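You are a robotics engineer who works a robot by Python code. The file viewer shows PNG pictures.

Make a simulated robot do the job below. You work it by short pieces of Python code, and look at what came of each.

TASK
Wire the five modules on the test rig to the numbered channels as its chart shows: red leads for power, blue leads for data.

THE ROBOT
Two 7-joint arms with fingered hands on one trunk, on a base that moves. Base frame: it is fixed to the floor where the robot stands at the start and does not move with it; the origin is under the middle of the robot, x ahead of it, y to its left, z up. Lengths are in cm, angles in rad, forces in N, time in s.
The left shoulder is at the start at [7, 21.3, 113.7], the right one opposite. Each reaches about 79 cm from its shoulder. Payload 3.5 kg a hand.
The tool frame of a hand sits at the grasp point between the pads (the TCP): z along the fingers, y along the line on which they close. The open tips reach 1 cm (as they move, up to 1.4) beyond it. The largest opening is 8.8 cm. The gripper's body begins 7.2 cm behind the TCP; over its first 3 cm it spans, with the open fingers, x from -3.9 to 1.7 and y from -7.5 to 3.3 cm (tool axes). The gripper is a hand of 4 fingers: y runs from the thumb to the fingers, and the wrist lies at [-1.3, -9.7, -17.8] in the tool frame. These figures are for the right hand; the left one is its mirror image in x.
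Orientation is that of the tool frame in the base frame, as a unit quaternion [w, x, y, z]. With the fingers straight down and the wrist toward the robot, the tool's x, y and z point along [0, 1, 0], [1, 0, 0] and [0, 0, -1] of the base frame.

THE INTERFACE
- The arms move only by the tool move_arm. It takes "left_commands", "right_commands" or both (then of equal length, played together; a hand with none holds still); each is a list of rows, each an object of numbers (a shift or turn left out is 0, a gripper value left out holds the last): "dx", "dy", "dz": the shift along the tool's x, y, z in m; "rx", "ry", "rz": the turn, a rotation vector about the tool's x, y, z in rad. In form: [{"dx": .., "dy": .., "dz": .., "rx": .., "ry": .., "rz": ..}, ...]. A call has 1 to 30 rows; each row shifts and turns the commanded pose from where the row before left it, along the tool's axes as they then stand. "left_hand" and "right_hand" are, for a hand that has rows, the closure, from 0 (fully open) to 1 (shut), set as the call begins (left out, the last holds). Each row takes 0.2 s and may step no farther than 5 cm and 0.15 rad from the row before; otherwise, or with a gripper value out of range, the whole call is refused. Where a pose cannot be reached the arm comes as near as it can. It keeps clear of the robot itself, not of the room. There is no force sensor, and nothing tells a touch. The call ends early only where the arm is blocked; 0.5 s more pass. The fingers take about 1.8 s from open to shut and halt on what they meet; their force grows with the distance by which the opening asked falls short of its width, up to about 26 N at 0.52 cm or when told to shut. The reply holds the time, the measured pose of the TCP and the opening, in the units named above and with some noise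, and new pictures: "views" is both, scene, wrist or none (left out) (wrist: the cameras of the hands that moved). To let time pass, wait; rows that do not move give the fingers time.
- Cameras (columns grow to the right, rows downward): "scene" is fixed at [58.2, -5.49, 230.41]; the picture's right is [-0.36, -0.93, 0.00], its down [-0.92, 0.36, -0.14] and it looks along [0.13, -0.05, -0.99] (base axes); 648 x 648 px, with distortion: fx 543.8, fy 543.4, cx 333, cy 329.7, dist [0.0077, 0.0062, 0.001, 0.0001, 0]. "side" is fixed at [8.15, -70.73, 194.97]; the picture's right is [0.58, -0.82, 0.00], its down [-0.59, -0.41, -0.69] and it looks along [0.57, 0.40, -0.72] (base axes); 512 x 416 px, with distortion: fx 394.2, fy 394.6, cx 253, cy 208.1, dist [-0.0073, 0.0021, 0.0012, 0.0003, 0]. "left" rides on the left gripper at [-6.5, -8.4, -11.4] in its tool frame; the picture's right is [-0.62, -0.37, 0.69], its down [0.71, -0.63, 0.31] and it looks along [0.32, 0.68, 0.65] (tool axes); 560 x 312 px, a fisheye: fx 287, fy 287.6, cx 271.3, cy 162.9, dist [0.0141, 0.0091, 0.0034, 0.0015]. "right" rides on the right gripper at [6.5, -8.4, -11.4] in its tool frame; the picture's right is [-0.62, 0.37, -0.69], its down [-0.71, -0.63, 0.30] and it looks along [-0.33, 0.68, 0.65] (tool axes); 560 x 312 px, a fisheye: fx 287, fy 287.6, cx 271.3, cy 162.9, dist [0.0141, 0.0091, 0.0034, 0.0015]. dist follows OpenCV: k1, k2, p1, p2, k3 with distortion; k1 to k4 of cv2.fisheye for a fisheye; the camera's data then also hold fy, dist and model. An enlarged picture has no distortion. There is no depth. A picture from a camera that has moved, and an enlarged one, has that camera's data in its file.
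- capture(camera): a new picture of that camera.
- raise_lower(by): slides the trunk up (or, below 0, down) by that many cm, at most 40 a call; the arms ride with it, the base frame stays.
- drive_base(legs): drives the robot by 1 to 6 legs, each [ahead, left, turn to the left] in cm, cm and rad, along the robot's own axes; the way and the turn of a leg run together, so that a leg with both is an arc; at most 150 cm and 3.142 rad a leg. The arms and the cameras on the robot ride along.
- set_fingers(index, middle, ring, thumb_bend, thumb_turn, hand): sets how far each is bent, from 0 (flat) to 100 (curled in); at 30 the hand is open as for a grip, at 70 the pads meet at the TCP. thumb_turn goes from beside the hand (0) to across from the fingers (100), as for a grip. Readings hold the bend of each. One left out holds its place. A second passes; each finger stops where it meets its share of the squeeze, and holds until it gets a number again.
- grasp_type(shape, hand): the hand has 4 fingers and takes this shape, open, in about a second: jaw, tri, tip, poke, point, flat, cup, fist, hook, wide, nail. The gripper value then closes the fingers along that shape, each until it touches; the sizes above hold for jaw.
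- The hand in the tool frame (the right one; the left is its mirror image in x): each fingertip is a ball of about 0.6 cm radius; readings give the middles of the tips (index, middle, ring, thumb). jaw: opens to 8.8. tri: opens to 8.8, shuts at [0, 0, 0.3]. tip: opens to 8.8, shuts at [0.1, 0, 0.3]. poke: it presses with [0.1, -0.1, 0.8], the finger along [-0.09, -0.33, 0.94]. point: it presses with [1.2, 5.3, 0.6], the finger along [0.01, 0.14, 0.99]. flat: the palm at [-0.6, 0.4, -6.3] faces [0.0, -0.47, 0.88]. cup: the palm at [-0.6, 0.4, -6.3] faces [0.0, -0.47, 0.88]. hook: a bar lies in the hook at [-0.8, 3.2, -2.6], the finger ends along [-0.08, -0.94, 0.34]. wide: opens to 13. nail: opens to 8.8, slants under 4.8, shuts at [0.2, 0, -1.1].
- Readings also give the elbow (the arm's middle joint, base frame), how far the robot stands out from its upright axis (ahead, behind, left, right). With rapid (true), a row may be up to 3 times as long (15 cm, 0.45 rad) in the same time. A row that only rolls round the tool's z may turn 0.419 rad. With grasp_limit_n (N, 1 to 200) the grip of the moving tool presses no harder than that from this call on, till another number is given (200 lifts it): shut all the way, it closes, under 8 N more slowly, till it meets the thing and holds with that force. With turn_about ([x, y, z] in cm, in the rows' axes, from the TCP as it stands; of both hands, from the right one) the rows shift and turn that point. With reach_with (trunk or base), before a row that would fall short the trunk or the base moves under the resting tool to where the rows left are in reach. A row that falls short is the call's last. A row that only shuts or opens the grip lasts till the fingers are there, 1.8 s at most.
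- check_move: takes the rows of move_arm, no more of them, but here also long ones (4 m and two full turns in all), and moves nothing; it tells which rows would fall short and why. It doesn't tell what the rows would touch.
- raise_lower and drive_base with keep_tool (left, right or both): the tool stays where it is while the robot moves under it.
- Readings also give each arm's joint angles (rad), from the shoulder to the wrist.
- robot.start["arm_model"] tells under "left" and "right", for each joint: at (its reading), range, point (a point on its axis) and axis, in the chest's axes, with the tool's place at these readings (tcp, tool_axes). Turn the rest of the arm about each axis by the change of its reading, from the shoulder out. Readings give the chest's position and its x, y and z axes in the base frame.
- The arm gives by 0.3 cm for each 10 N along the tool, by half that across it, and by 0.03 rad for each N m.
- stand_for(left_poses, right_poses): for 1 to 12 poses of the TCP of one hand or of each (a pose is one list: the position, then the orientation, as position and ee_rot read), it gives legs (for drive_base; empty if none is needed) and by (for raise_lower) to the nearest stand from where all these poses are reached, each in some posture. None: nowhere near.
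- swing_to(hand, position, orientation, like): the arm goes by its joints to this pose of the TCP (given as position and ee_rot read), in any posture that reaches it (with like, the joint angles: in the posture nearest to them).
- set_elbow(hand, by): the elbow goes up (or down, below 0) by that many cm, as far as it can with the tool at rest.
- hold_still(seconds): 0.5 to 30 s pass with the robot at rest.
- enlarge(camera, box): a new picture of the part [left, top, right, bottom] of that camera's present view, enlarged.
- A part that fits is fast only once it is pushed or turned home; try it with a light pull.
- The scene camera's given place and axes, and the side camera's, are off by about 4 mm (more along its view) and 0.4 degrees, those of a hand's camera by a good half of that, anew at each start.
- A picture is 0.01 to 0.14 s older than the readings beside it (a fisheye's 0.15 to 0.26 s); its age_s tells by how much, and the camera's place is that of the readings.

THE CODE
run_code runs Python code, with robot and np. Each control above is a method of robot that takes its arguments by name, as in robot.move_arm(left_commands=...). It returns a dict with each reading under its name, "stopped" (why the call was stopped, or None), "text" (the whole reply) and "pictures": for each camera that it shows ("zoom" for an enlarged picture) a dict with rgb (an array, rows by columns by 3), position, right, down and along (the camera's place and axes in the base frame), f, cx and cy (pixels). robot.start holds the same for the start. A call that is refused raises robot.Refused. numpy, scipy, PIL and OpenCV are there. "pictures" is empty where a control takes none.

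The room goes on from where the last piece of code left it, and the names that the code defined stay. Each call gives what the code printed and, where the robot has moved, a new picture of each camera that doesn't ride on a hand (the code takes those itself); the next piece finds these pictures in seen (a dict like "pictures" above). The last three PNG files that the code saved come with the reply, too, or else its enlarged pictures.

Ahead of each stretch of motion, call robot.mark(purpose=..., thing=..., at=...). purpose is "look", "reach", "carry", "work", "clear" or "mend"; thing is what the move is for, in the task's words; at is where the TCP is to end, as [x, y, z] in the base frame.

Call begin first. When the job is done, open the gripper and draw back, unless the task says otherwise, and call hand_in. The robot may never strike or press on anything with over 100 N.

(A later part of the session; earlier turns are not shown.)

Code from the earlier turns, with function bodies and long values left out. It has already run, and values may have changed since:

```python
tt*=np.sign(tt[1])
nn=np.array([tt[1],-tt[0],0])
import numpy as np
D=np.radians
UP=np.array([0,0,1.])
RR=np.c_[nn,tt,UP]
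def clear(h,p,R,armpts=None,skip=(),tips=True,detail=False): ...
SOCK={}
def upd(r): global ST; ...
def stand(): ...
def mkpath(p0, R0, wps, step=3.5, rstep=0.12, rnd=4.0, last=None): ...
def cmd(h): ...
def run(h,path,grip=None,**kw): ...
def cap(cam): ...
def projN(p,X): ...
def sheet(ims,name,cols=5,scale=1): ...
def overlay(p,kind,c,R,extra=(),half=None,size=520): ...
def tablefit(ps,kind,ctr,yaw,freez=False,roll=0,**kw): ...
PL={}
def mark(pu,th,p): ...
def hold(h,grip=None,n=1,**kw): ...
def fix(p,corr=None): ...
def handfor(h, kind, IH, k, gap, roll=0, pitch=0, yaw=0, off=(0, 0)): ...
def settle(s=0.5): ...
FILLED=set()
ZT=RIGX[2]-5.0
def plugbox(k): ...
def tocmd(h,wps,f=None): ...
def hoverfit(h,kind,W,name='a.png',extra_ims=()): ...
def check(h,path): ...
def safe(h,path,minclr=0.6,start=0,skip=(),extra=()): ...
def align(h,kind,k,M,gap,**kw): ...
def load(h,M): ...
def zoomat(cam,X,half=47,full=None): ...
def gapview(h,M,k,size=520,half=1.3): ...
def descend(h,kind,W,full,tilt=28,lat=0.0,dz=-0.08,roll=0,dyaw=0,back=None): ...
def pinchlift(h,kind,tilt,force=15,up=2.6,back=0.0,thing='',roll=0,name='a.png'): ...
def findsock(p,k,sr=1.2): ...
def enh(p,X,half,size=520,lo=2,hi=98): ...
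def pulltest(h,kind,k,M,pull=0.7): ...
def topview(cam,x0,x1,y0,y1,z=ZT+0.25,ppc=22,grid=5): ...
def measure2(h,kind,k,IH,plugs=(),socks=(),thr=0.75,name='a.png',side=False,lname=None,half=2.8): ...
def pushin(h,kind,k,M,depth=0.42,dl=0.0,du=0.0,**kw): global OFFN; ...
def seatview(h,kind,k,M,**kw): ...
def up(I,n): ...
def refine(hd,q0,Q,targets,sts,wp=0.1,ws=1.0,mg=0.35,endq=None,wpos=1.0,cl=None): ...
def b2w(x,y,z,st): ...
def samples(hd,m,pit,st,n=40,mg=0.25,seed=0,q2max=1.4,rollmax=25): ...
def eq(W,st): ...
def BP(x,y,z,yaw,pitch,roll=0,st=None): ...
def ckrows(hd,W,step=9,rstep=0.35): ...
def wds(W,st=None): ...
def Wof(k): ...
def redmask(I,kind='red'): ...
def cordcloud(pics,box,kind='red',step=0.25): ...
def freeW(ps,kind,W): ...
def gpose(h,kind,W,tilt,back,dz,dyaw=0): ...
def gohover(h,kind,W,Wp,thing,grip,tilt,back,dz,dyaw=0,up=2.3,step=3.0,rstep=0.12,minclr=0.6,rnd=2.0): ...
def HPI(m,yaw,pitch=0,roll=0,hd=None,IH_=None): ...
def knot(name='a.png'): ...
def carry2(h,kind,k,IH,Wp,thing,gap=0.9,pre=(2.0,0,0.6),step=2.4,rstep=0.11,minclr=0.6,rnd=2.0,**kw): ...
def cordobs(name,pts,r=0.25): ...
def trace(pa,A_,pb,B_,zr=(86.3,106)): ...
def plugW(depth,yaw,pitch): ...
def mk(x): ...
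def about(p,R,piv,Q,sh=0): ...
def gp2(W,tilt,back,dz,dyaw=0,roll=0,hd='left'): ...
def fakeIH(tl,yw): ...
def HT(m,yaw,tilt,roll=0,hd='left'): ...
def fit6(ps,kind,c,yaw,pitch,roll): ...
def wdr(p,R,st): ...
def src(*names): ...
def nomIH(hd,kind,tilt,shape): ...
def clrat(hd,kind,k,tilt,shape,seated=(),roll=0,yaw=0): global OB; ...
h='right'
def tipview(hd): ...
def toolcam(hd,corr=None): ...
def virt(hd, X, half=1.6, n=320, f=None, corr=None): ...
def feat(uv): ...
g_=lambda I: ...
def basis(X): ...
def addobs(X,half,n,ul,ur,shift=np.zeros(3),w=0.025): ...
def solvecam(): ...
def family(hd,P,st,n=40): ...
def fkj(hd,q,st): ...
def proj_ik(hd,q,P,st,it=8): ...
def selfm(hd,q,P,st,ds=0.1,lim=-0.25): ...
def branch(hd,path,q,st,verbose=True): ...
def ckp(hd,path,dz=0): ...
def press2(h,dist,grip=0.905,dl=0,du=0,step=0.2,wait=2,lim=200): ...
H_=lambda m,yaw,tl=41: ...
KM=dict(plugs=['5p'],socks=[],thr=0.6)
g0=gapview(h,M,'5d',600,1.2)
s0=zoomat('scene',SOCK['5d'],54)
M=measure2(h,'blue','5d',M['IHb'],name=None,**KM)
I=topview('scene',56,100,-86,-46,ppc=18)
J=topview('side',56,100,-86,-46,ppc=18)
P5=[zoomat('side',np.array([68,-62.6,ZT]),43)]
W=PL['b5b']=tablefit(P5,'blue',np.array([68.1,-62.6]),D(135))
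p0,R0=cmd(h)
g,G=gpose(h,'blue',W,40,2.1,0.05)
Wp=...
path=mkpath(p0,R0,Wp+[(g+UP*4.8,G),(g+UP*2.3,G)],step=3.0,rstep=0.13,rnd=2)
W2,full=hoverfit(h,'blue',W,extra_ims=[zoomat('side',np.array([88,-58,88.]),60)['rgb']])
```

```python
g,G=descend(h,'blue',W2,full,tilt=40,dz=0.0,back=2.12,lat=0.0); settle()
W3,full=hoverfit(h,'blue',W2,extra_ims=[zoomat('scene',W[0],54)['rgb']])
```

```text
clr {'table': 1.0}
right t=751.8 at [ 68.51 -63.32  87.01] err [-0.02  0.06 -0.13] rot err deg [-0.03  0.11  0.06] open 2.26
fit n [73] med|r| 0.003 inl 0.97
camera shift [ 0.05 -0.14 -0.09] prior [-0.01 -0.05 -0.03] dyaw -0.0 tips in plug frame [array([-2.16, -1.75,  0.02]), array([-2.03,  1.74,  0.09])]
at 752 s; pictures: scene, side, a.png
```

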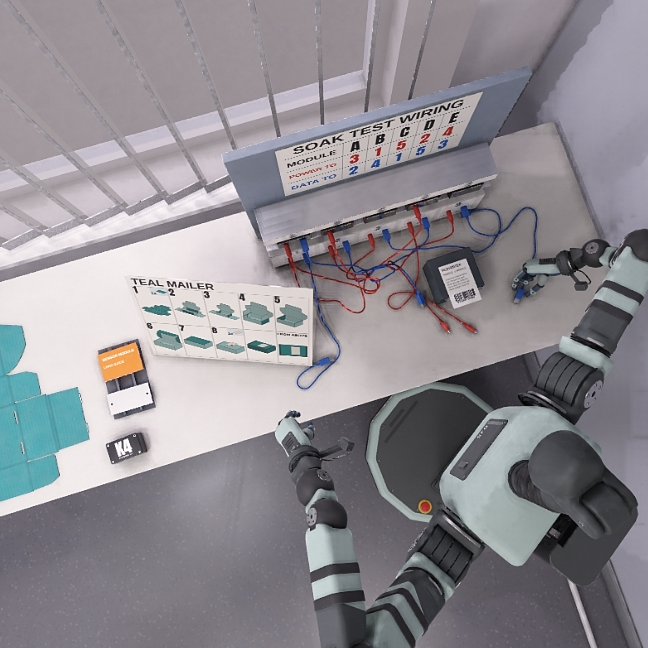

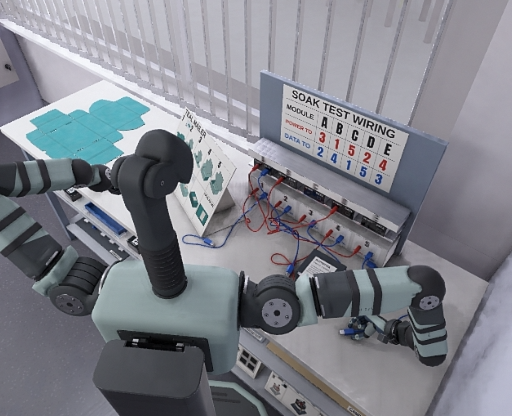

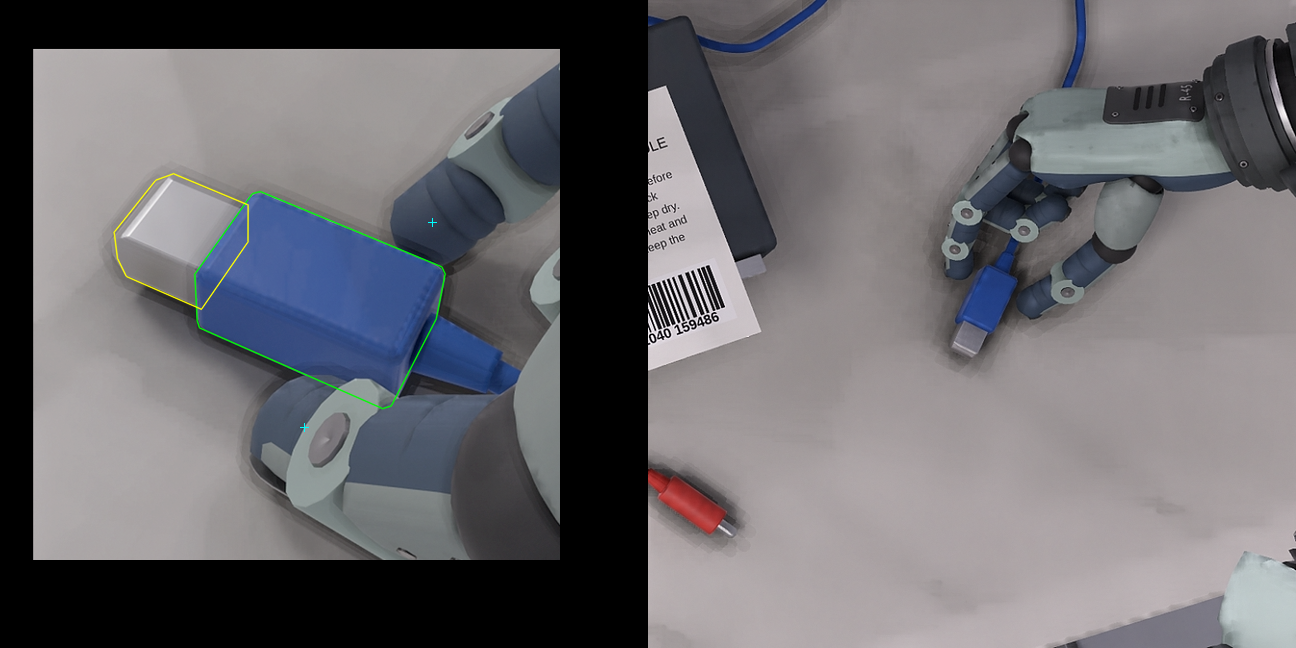

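```python
IH=pinchlift(h,'blue',40,force=17,up=2.6,thing='blue lead for D DATA')
tD=handfor(h,'blue',IH,'Dd',0.9)
Wp=[HPI((72.5,-62,93.5),114),HPI((81,-60.5,98),86),HPI((87.5,-56,101),48),HPI((88.8,-49.5,102.6),14)]
b=(tD[0]-nn*0.8-tt*0.5,tD[1])
path=mkpath(*cmd(h),tocmd(h,Wp+[b,tD]),step=2.4,rstep=0.11,rnd=2)
for P in path[::2]:
    c=clear(h,*P,detail=True); k=sorted(c,key=c.get)[:3]; print(np.round(P[0],1),wdr(*P,stand()),[(a,c[a]) for a in k])
print(len(path),check(h,path+[(path[-1][0]+nn*3.5,path[-1][1])]))
```

```text
open 0.86 tips [-0.04, 1.2, 0.42] [0.13, -1.47, 0.37] None
right t=755.0 at [ 68.4  -63.21  89.52] err [-0.13  0.17 -0.22] rot err deg [-0.11  0.03 -0.05] open 1.18
fit n [64] med|r| 0.004 inl 1.00
in hand: pinch at [-2.17 -0.05  0.06] tilt 40.0 yaw -0.1 roll 0.1 bias 0.008
[ 69.3 -63.2  90.5] 41 [('table', 3.6)]
[ 72.4 -62.5  93.4] 39 []
[ 75.9 -61.8  95.6] 38 []
[ 79.6 -61.2  97.5] 36 []
[ 82.3 -60.1  98.9] 34 []
[ 84.3 -58.6  99.9] 31 []
[ 86.4 -57.1 100.8] 29 [('mod4', 5.8)]
[ 87.7 -55.2 101.6] 28 [('mod4', 5.1), ('rigtop', 5.6)]
[ 88.1 -52.9 102.2] 28 [('mod4', 5.3), ('rigtop', 5.8)]
[ 88.6 -50.5 102.8] 29 [('mod4', 5.4), ('rigtop', 5.9)]
[ 89.5 -48.2 103. ] 33 [('cordR2_0', 4.2), ('cordR2_1', 4.4), ('plugDp', 4.6)]
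[ 90.6 -46.2 103. ] 37 [('cordR2_0', 2.0), ('plugDp', 2.2), ('cordR2_1', 2.3)]
24 every row is in reach
at 756 s; pictures: scene, side, a.png
```

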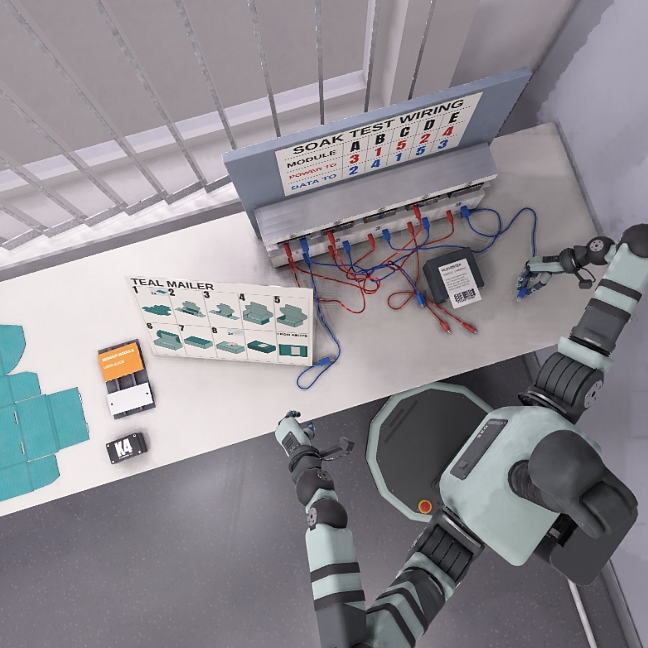

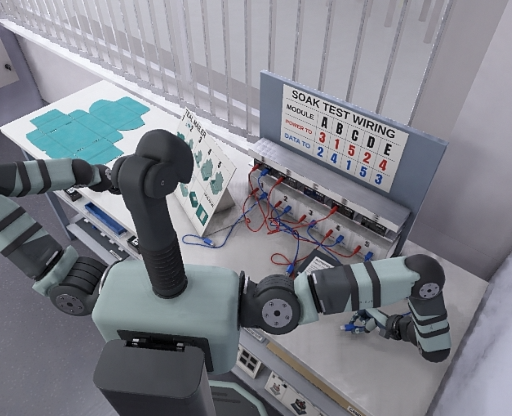

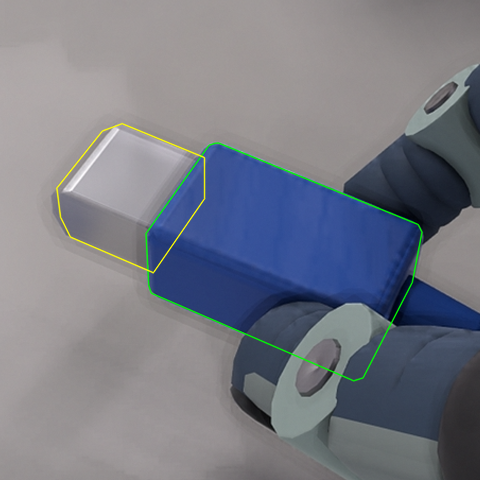

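```python
Wp=[HPI((72.5,-62.5,93),113),HPI((81,-62,96),84),HPI((87.5,-59.5,98),45),HPI((89,-52,101.3),11)]
path=mkpath(*cmd(h),tocmd(h,Wp+[b,tD]),step=2.4,rstep=0.11,rnd=2)
print([wdr(*P,stand()) for P in path]); safe(h,path,minclr=1.0,extra=[(path[-1][0]+nn*3.5,path[-1][1])])
mark('carry','blue lead for D DATA',tD[0]); run(h,path); settle()
print(ST['right_joint angles'],ST['right_opening'])
KM=dict(plugs=['Dp','5p','5d'],socks=['Dd'],thr=0.85)
M=measure2(h,'blue','Dd',IH,lname='b.png',**KM)
```

```text
[42, 41, 40, 39, 38, 38, 37, 36, 35, 34, 33, 32, 31, 31, 30, 29, 29, 29, 30, 31, 33, 35, 37, 38]
right 24 rows; worst clr (1.85, 'cordR2_0', 23) min margin 0.19 max err 0.00 q [ 2.29  0.03  0.11  1.89  1.03 -0.16  2.14] elbow [ 66.8  -38.62 139.02]
every row is in reach
right t=761.5 at [ 91.17 -45.85 102.84] err [-0.1  -0.03 -0.2 ] rot err deg [-0.27 -0.04  0.52] open 1.16
[2.293, -0.089, -0.005, 1.922, 0.876, -0.199, 2.206] 1.16
loc2 [('Dp', 64, 0.027), ('5d', 11, 0.004), ('Dd', array([-0.01,  0.01]))] shift [ 0.1  -0.2  -0.04] rot [ 0.01 -0.06  0.01]
wrist tip vs Dd : depth -0.82 left -0.25 up 0.39 | yaw 1.3 pitch 6.4 roll -0.6 | face gap 2.11
fit n [63, 67] med|r| 0.005 inl 0.98
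in hand: pinch at [-2.13 -0.13 -0.03] tilt 33.9 yaw -0.7 roll -1.2 bias -0.009
both  tip vs Dd : depth -0.86 left -0.16 up 0.52 | yaw 1.2 pitch 6.2 roll -1.6 | face gap 2.15
at 762 s; pictures: scene, side, b.png, a.png
```

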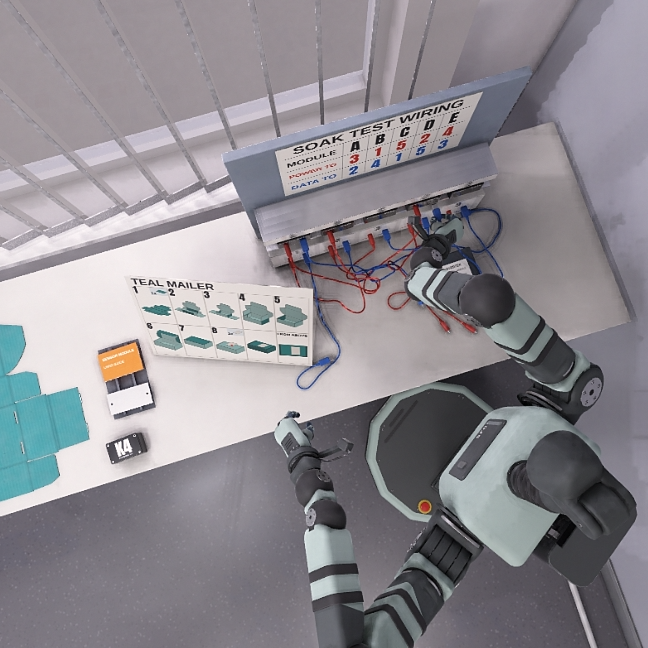

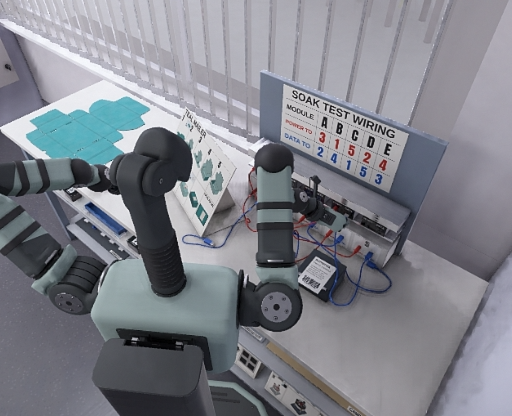

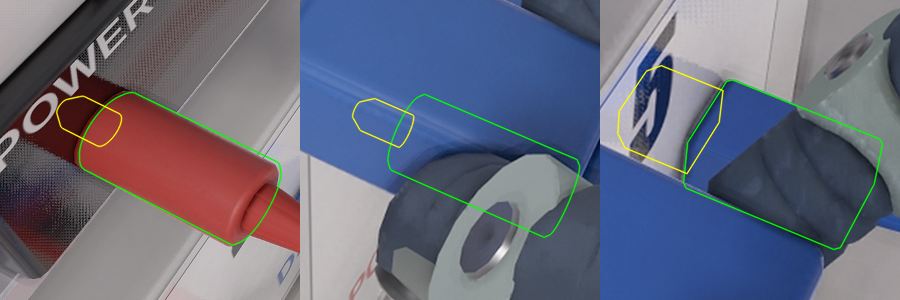

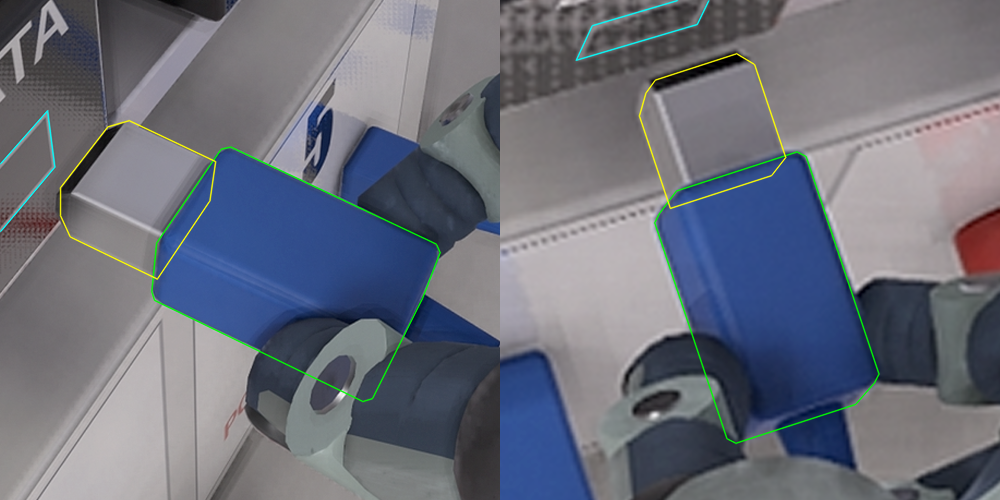

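```python
KM=dict(plugs=['Dp'],socks=['Dd'],thr=0.85)
align(h,'blue','Dd',M,0.25,yaw=-0.5,pitch=0)
M=measure2(h,'blue','Dd',M['IHb'],**KM); print(ST['right_fingertips'])
```

```text
seated clr {'rigtop': 2.0, 'mod3': 1.5, 'mod4': 3.0, 'plugDp': 0.7, 'cordR2_0': 1.5, 'cordR2_1': 3.2, 'cordR2_2': 5.1}
right t=763.4 at [ 91.79 -45.56 102.72] err [-0.1   0.04 -0.2 ] rot err deg [0.07 0.37 0.16] open 1.16
loc2 [('Dp', 62, 0.013)] shift [ 0.02 -0.25  0.08] rot [0.22 0.1  0.02]
wrist tip vs Dd : depth -0.21 left -0.09 up -0.16 | yaw -1.1 pitch 0.9 roll 1.1 | face gap 1.51
fit n [60, 60] med|r| 0.007 inl 1.00
in hand: pinch at [-2.13 -0.17 -0.09] tilt 33.0 yaw -0.5 roll -0.7 bias -0.016
both  tip vs Dd : depth -0.23 left 0.03 up 0.03 | yaw -1.2 pitch 0.6 roll 0.4 | face gap 1.53
[[0.04, 1.22, 0.25], [-0.7, -0.24, -4.97], [-2.08, -0.31, -5.51], [0.14, -1.18, 0.24]]
at 764 s; pictures: scene, side, a.png
```

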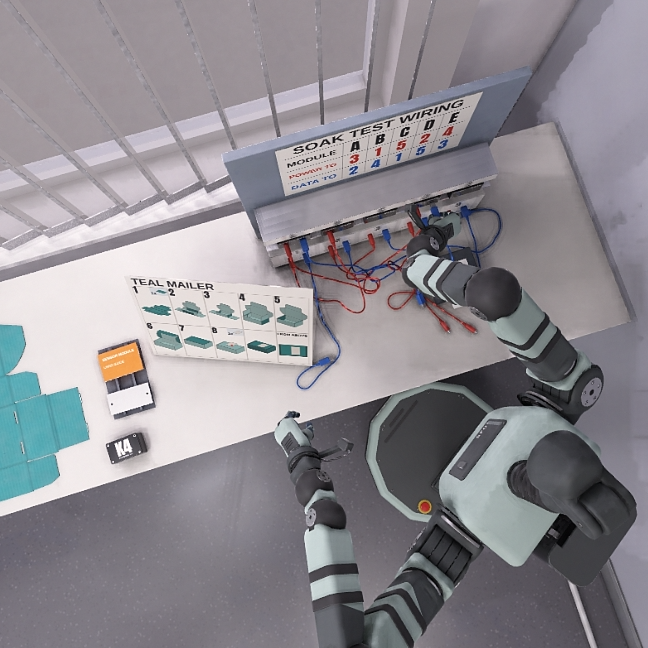

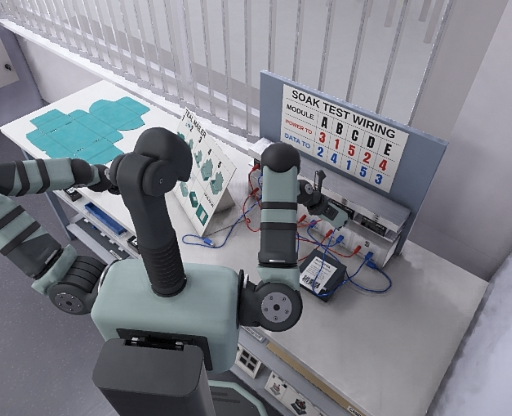

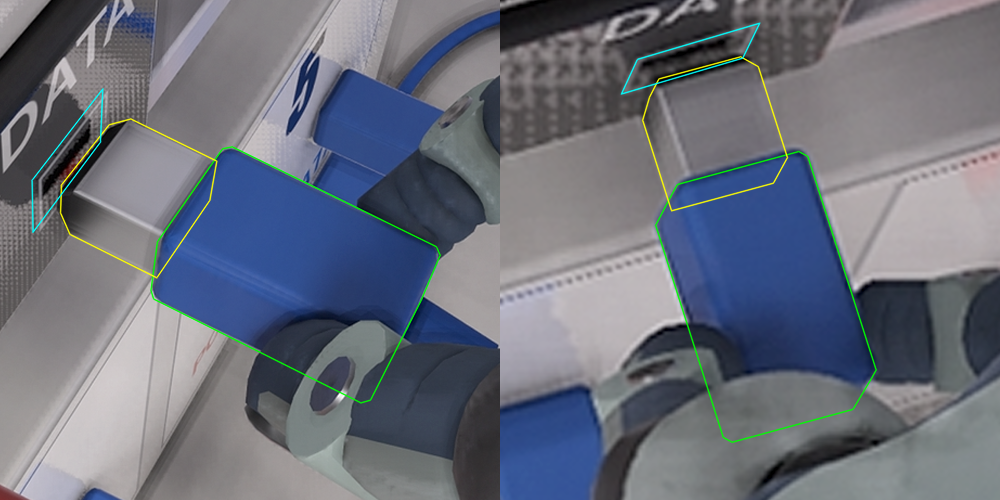

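```python
f=cap(h); p=zoomat(h,SOCK['Dd'],70,f); X_,sc_,uv,J=findsock(p,'Dd'); print(sc_,RR.T@(X_-SOCK['Dd']))
ps=zoomat('scene',SOCK['Dd'],54); X2,sc2,uv2,J2=findsock(ps,'Dd'); print(sc2,RR.T@(X2-SOCK['Dd']))
Wd=freeW([ps],'red',(SOCK['Dp']-nn*0.02,RR)); print('Dp in scene',RR.T@(Wd[0]-SOCK['Dp']))
sheet([up(J,480),up(J2,480),overlay(ps,'red',SOCK['Dp']-nn*0.02,RR,size=420,half=2.5)],'b.png',3)
M2=measure2(h,'blue','Dd',M['IHb'],plugs=['Dp'],socks=['Dd'],thr=0.5)
```

```text
0.5469431281089783 [0.   0.16 0.05]
0.6875212490558624 [-0.    0.04  0.14]
fit n [31] med|r| 0.007 inl 0.97
Dp in scene [0.06 0.02 0.01]
loc2 [('Dd', array([ 0., -0.]))] shift [-0.03 -0.07  0.04] rot [0.06 0.07 0.01]
wrist tip vs Dd : depth -0.27 left 0.13 up -0.23 | yaw -1.1 pitch 0.9 roll 1.2 | face gap 1.57
fit n [59, 35] med|r| 0.006 inl 0.95
in hand: pinch at [-2.26  0.28  0.64] tilt 33.8 yaw 0.1 roll -0.2 bias 0.040
both  tip vs Dd : depth -0.17 left -0.23 up -0.83 | yaw -1.8 pitch -0.2 roll 1.1 | face gap 1.47
at 764 s; pictures: b.png, a.png
```

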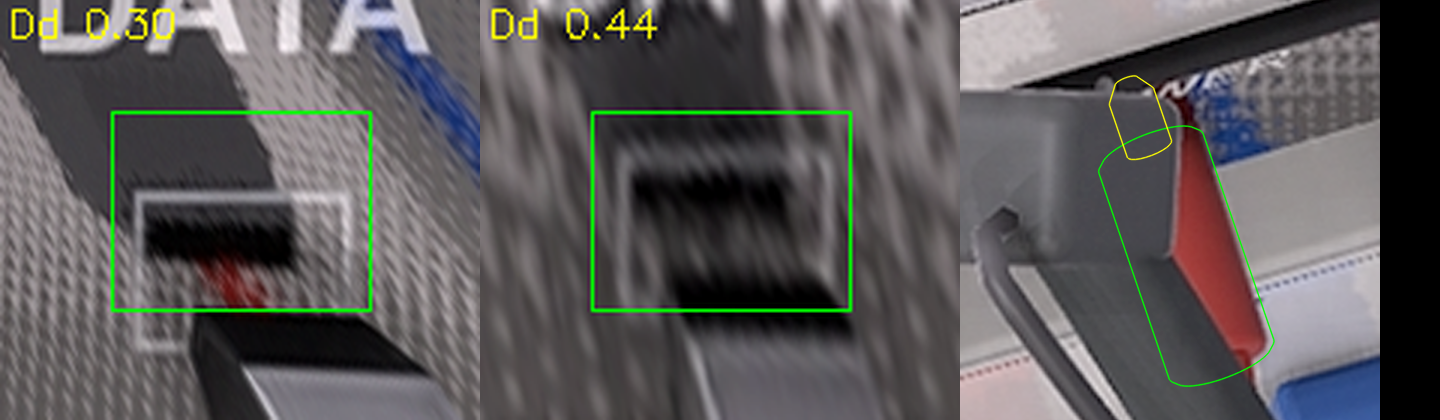

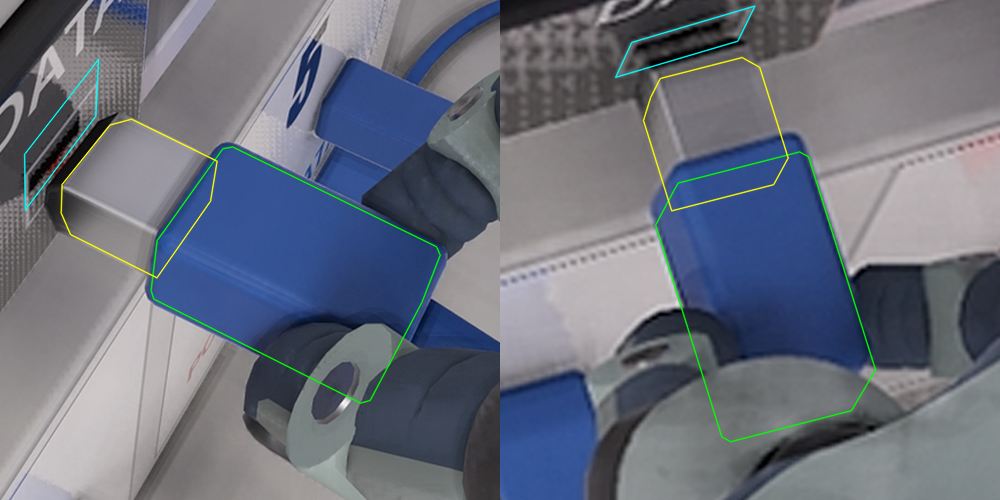

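```python
fs0=findsock
def manual(off):
    def f_(p,k,sr=1.2):
        X=SOCK[k]+tt*off[0]+UP*off[1]; return X,1.0,projN(fix(p),X),None
    return f_
findsock=manual((0.15,-0.35))
try: M2=measure2(h,'blue','Dd',M['IHb'],plugs=['Dp'],socks=['Dd'],thr=0.5)
finally: findsock=fs0
```

```text
loc2 [('Dp', 62, 0.021), ('Dd', array([-0.01,  0.  ]))] shift [ 0.06 -0.26  0.06] rot [ 0.23  0.03 -0.  ]
wrist tip vs Dd : depth -0.15 left -0.08 up -0.18 | yaw -1.1 pitch 0.9 roll 1.1 | face gap 1.45
fit n [59, 61] med|r| 0.005 inl 1.00
in hand: pinch at [-2.12 -0.14 -0.03] tilt 32.3 yaw -0.8 roll -1.0 bias -0.007
both  tip vs Dd : depth -0.18 left 0.02 up -0.01 | yaw -0.9 pitch 1.4 roll 0.1 | face gap 1.48
at 764 s; pictures: a.png
```

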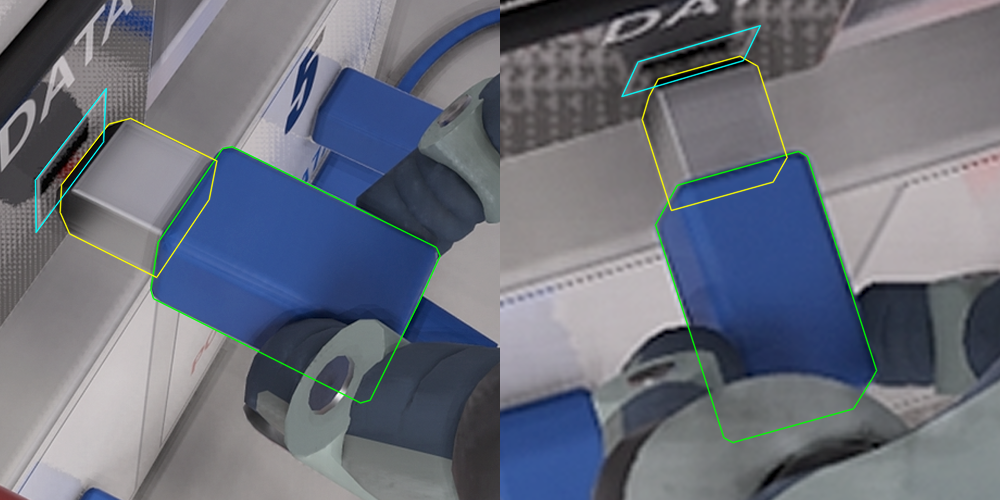

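```python
KM=dict(plugs=['Dp'],socks=[],thr=0.85)
M=pushin(h,'blue','Dd',M2,0.6,0.01,0.02,**KM); print(ST['right_fingertips'])
```

```text
right t=765.4 at [ 92.47 -45.61 102.58] err [-0.2   0.06 -0.36] rot err deg [-0.01  0.37  0.02] open 1.38
loc2 [('Dp', 62, 0.013)] shift [-0.06 -0.24  0.06] rot [ 0.18  0.14 -0.02]
wrist tip vs Dd : depth 0.47 left -0.04 up 0.04 | yaw 0.0 pitch 1.1 roll 1.0 | face gap 0.83
fit n [62, 58] med|r| 0.014 inl 0.87
in hand: pinch at [-1.99 -0.19 -0.33] tilt 32.3 yaw -1.0 roll -2.2 bias -0.017
both  tip vs Dd : depth 0.39 left 0.13 up 0.35 | yaw -0.7 pitch 1.2 roll -1.0 | face gap 0.91
load [ 0.07  0.07 -0.04]
[[0.12, 0.97, 0.3], [-0.7, -0.24, -4.97], [-2.08, -0.31, -5.51], [0.14, -1.18, 0.24]]
at 766 s; pictures: scene, side, a.png
```

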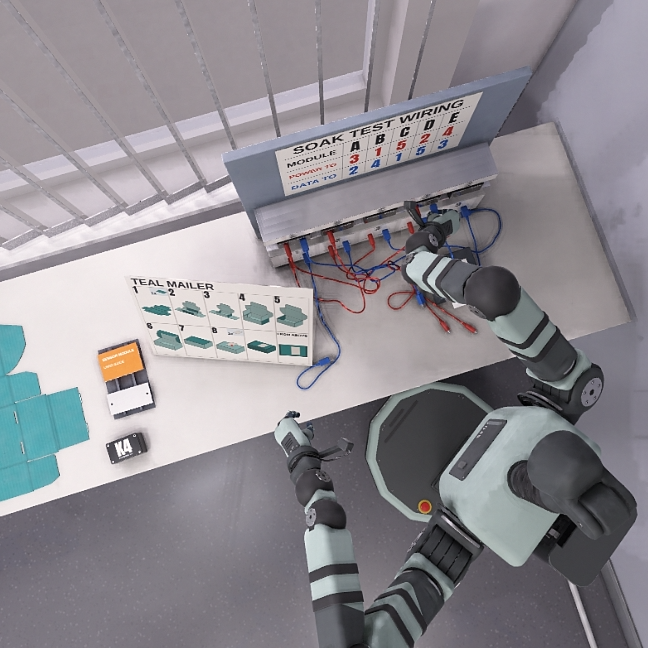

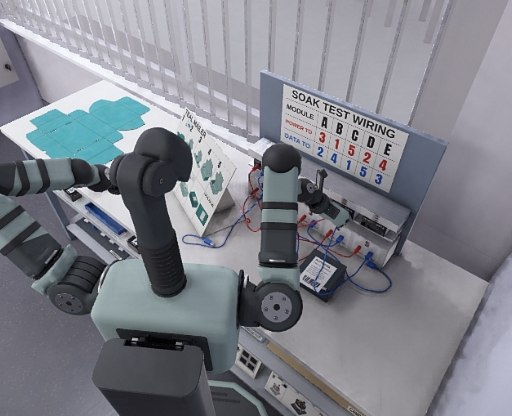

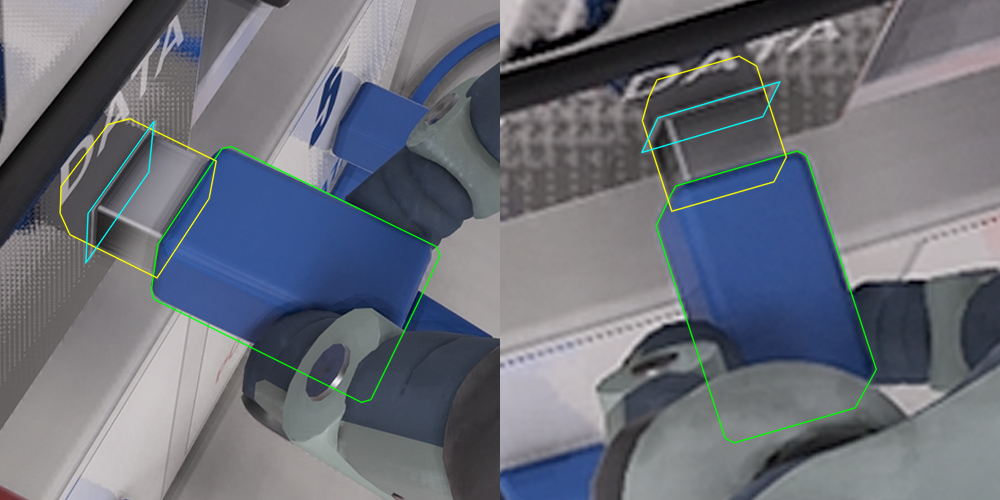

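```python
M['IHb']=M['IH']
press2(h,0.85+0.95,grip=1.0,dl=0.22,du=-0.04,wait=2,lim=23,step=0.25)
M=seatview(h,'blue','Dd',M,**KM); print(ST['right_fingertips'],ST['right_opening'])
```

```text
right t=768.3 at [ 93.82 -45.55 102.77] err [-0.66  0.05 -0.13] rot err deg [-0.28  0.75 -0.18] open 1.13
loc2 [('Dp', 62, 0.012)] shift [ 0.06 -0.13  0.04] rot [0.13 0.01 0.  ]
wrist tip vs Dd : depth 1.64 left 0.05 up 0.19 | yaw -0.0 pitch 1.7 roll 0.9 | face gap -0.34
fit n [56, 37] med|r| 0.009 inl 0.91
in hand: pinch at [-2.07 -0.07 -0.1 ] tilt 32.4 yaw -1.2 roll -1.8 bias -0.012
both  tip vs Dd : depth 1.62 left 0.08 up 0.25 | yaw -0.9 pitch 0.8 roll -0.8 | face gap -0.32
load [ 0.73  0.1  -0.24]
{'rigtop': 1.6, 'mod3': 1.1, 'mod4': 2.8, 'plugDp': 0.7, 'cordR2_0': 1.8, 'cordR2_1': 3.5, 'cordR2_2': 5.4}
[[-0.02, 1.06, 0.25], [-0.7, -0.24, -4.97], [-2.08, -0.31, -5.51], [-0.12, -1.05, 0.28]] 1.13
at 769 s; pictures: scene, side, a.png
```

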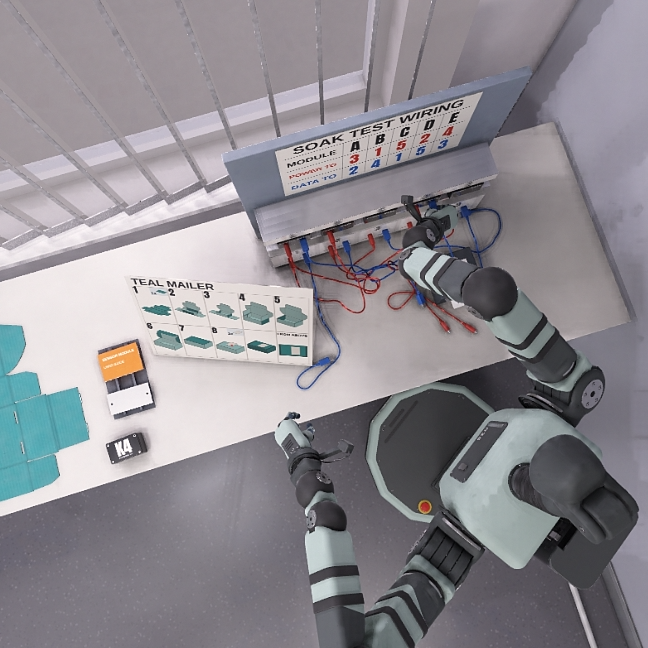

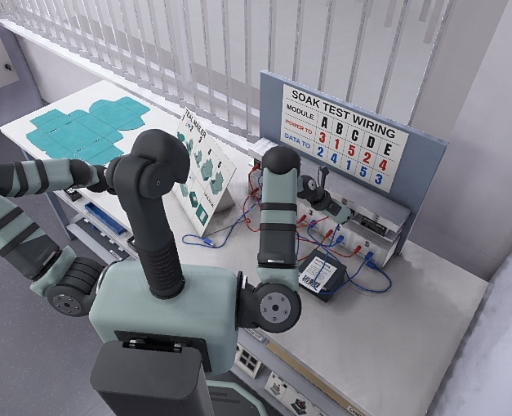

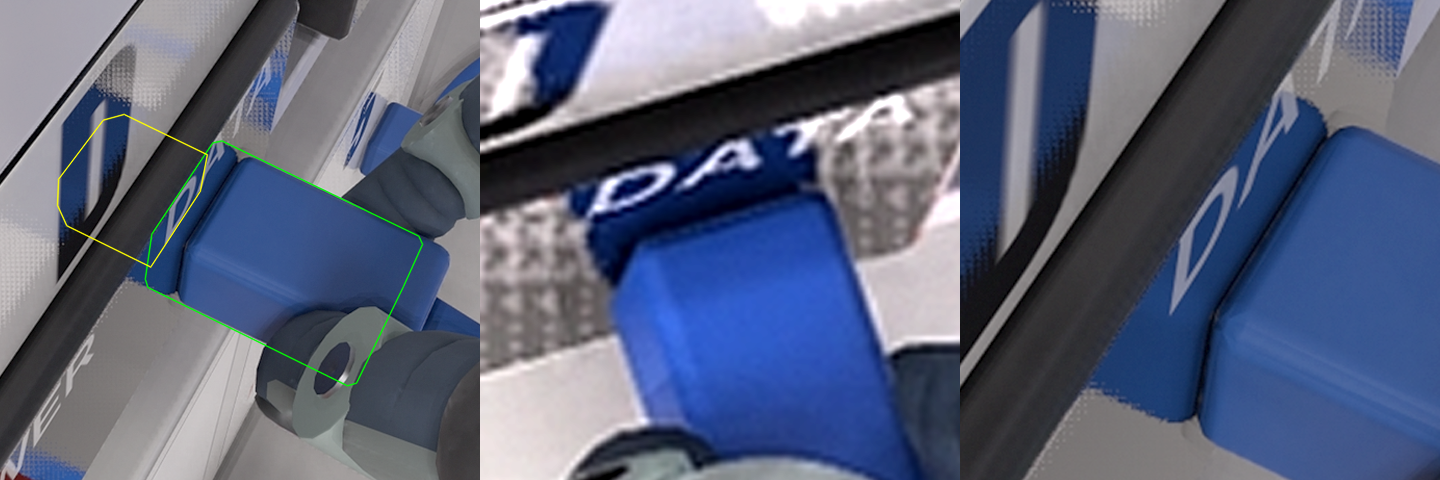

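```python
pulltest(h,'blue','Dd',M,0.7)
I=topview('scene',66,104,-80,-40,ppc=20); J=topview('side',66,104,-80,-40,ppc=20); sheet([I,J],'b.png',2)
```

```text
right t=770.5 at [ 93.16 -45.48 102.78] err [ 0.12  0.08 -0.22] rot err deg [-0.02  0.12  0.02] open 1.31
hand moved [-0.64  0.2  -0.2 ]
at 771 s; pictures: scene, side, a.png, b.png
```

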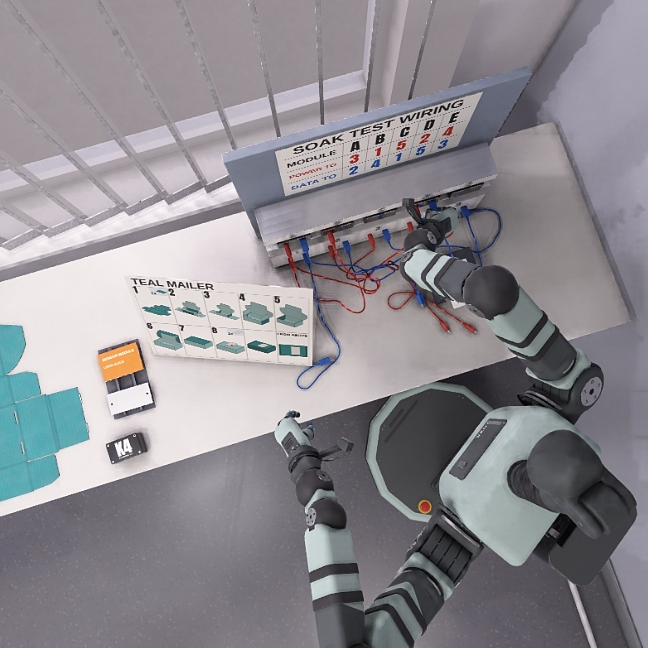

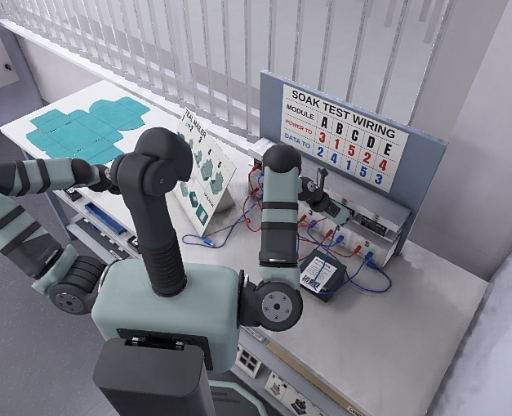

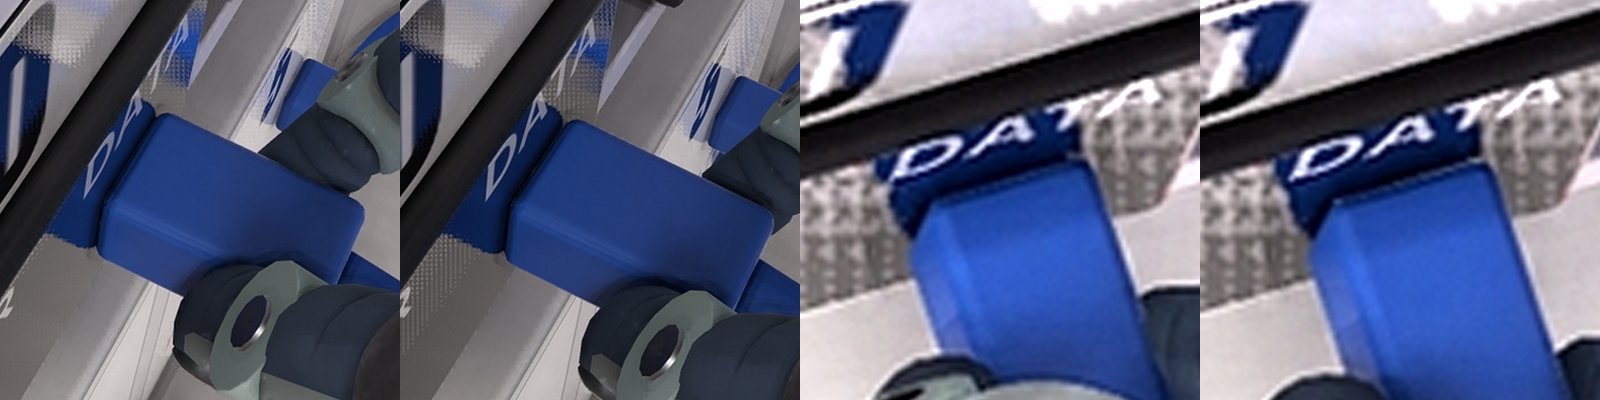

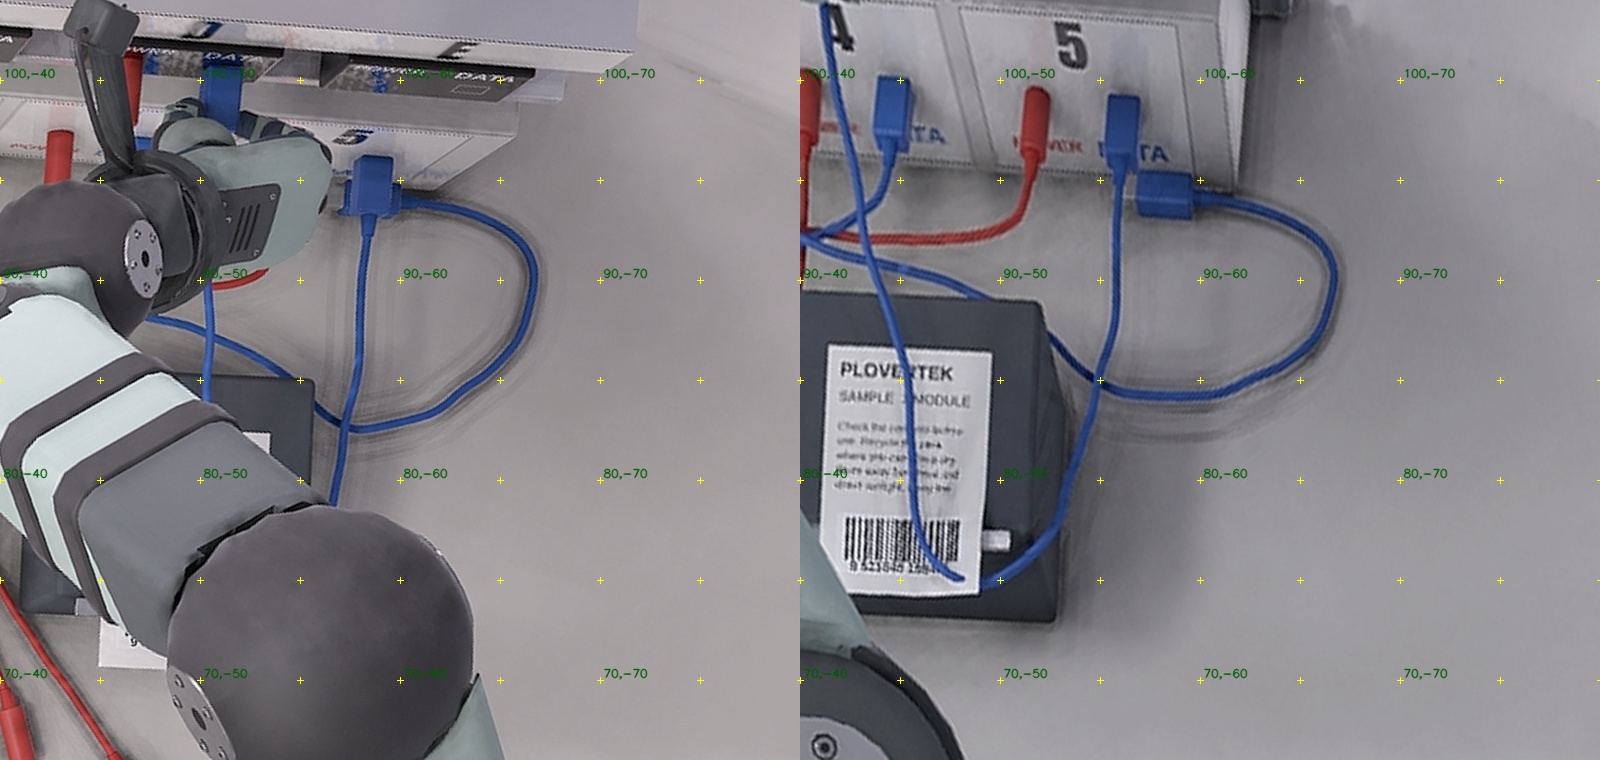

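```python
FILLED.add('Dd'); plugbox('Dd'); p0,R0=cmd(h)
cordobs('B5a',[(90.5,-56.6,91.1),(85,-56.3,91),(80,-55,91.5),(74,-53.5,92)]); cordobs('B5b',[(91.5,-45.7,102.5),(86,-45.7,101.5),(80,-46.5,99),(74,-48,96)])
zb=ZT+0.7
Wp=[(p0+UP*1.4-nn*0.8,R0),H_((91,-48,105.7),0,34),H_((88.5,-56,103.5),22,36),H_((88.5,-62.5,98),60,40),H_((89.7,-63.4,91),88,40),H_((89.7,-63.4,zb+1.2),88,40)]
path=mkpath(p0,R0,Wp,step=2.8,rstep=0.13,rnd=2)
drag=[H_((89.7,-63.4,zb),88,40),H_((87.6,-71.6,zb),84,40)]
for P in path[::2]+drag:
    c=clear(h,*P,detail=True); k=sorted(c,key=c.get)[:3]; print(np.round(P[0],1),wdr(*P,stand()),[(a,c[a]) for a in k])
print(len(path),check(h,path+mkpath(*path[-1],drag,step=3)))
```

```text
[ 92.3 -45.7 104.3] 40 [('plugDd', 0.4), ('cordB5b_0', 1.3), ('plugDp', 1.6)]
[ 90.1 -50.4 105.3] 33 [('plugDd', 3.0), ('cordB5b_0', 3.3), ('mod4', 4.2)]
[ 88.6 -55.4 103.8] 29 [('mod4', 5.0), ('rigtop', 5.5)]
[ 88.3 -58.4 101.7] 29 [('mod4', 4.8), ('rigtop', 4.9)]
[ 88.4 -61.   99.6] 32 [('rigtop', 4.4), ('rig', 5.3), ('mod4', 5.4)]
[ 88.6 -62.8  96.9] 37 [('rig', 4.1), ('rigtop', 4.8)]
[ 89.3 -63.3  93.2] 43 [('rig', 3.1), ('plug5d', 5.6), ('rigtop', 5.7)]
[ 89.7 -63.6  89.2] 47 [('table', 2.2), ('rig', 2.7), ('plug5d', 5.7)]
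[ 89.7 -63.6  87. ] 48 [('table', 0.1), ('rig', 2.7)]
[ 87.6 -71.8  87. ] 50 [('table', 0.1), ('wall', 4.2)]
16 every row is in reach
at 771 s; pictures: scene, side
```

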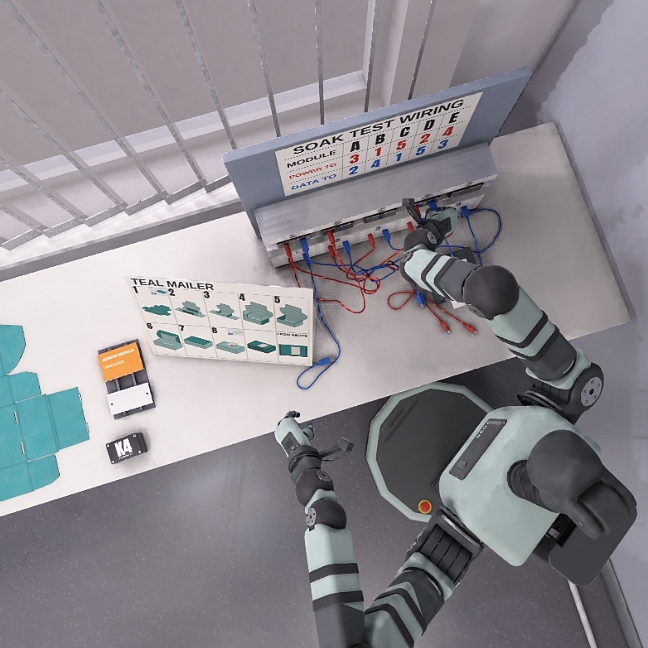

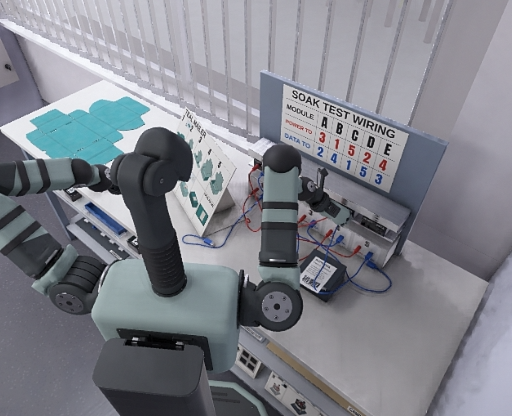

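```python
zb=ZT+0.82
Wp=[(p0+UP*1.4-nn*0.8,R0),(p0+UP*2.5-nn*1.5,R0),H_((90.5,-49.5,105.7),4,34),H_((88.8,-57,103),22,36),H_((88.8,-62.5,97.5),58,40),H_((89.7,-63.4,91),78,40),H_((89.7,-63.4,zb),78,40)]
path=mkpath(p0,R0,Wp,step=2.6,rstep=0.13,rnd=1.5)
drag=mkpath(*path[-1],[H_((87.7,-71.4,zb),68,40)],step=1.2)
print(clear(h,*drag[-1],detail=True)); safe(h,path,minclr=0.5,start=1,extra=drag,skip=('table',))
mark('clear','blue lead in D DATA',path[1][0]); hold(h,0.745,grasp_limit_n=5)
mark('reach','loop of the blue lead from 3 DATA',path[-1][0]); run(h,path)
f=cap(h); I0=up(f['rgb'],900); J0=topview('scene',78,102,-80,-52,ppc=20)
sheet([I0,J0],'a.png',2)
```

```text
{'table': 0.2}
right 16 rows; worst clr (3.41, 'rig', 15) min margin 0.21 max err 0.00 q [ 2.17  1.21 -0.6   1.5  -0.88  0.08 -0.21] elbow [ 67.05 -70.39 125.1 ]
every row is in reach
open 2.06 tips [-0.02, 1.69, 0.47] [0.07, -1.72, 0.26] None
right t=776.4 at [ 89.66 -63.51  86.91] err [ 0.    0.1  -0.23] rot err deg [0.07 0.11 0.3 ] open 2.02
at 776 s; pictures: scene, side, a.png
```

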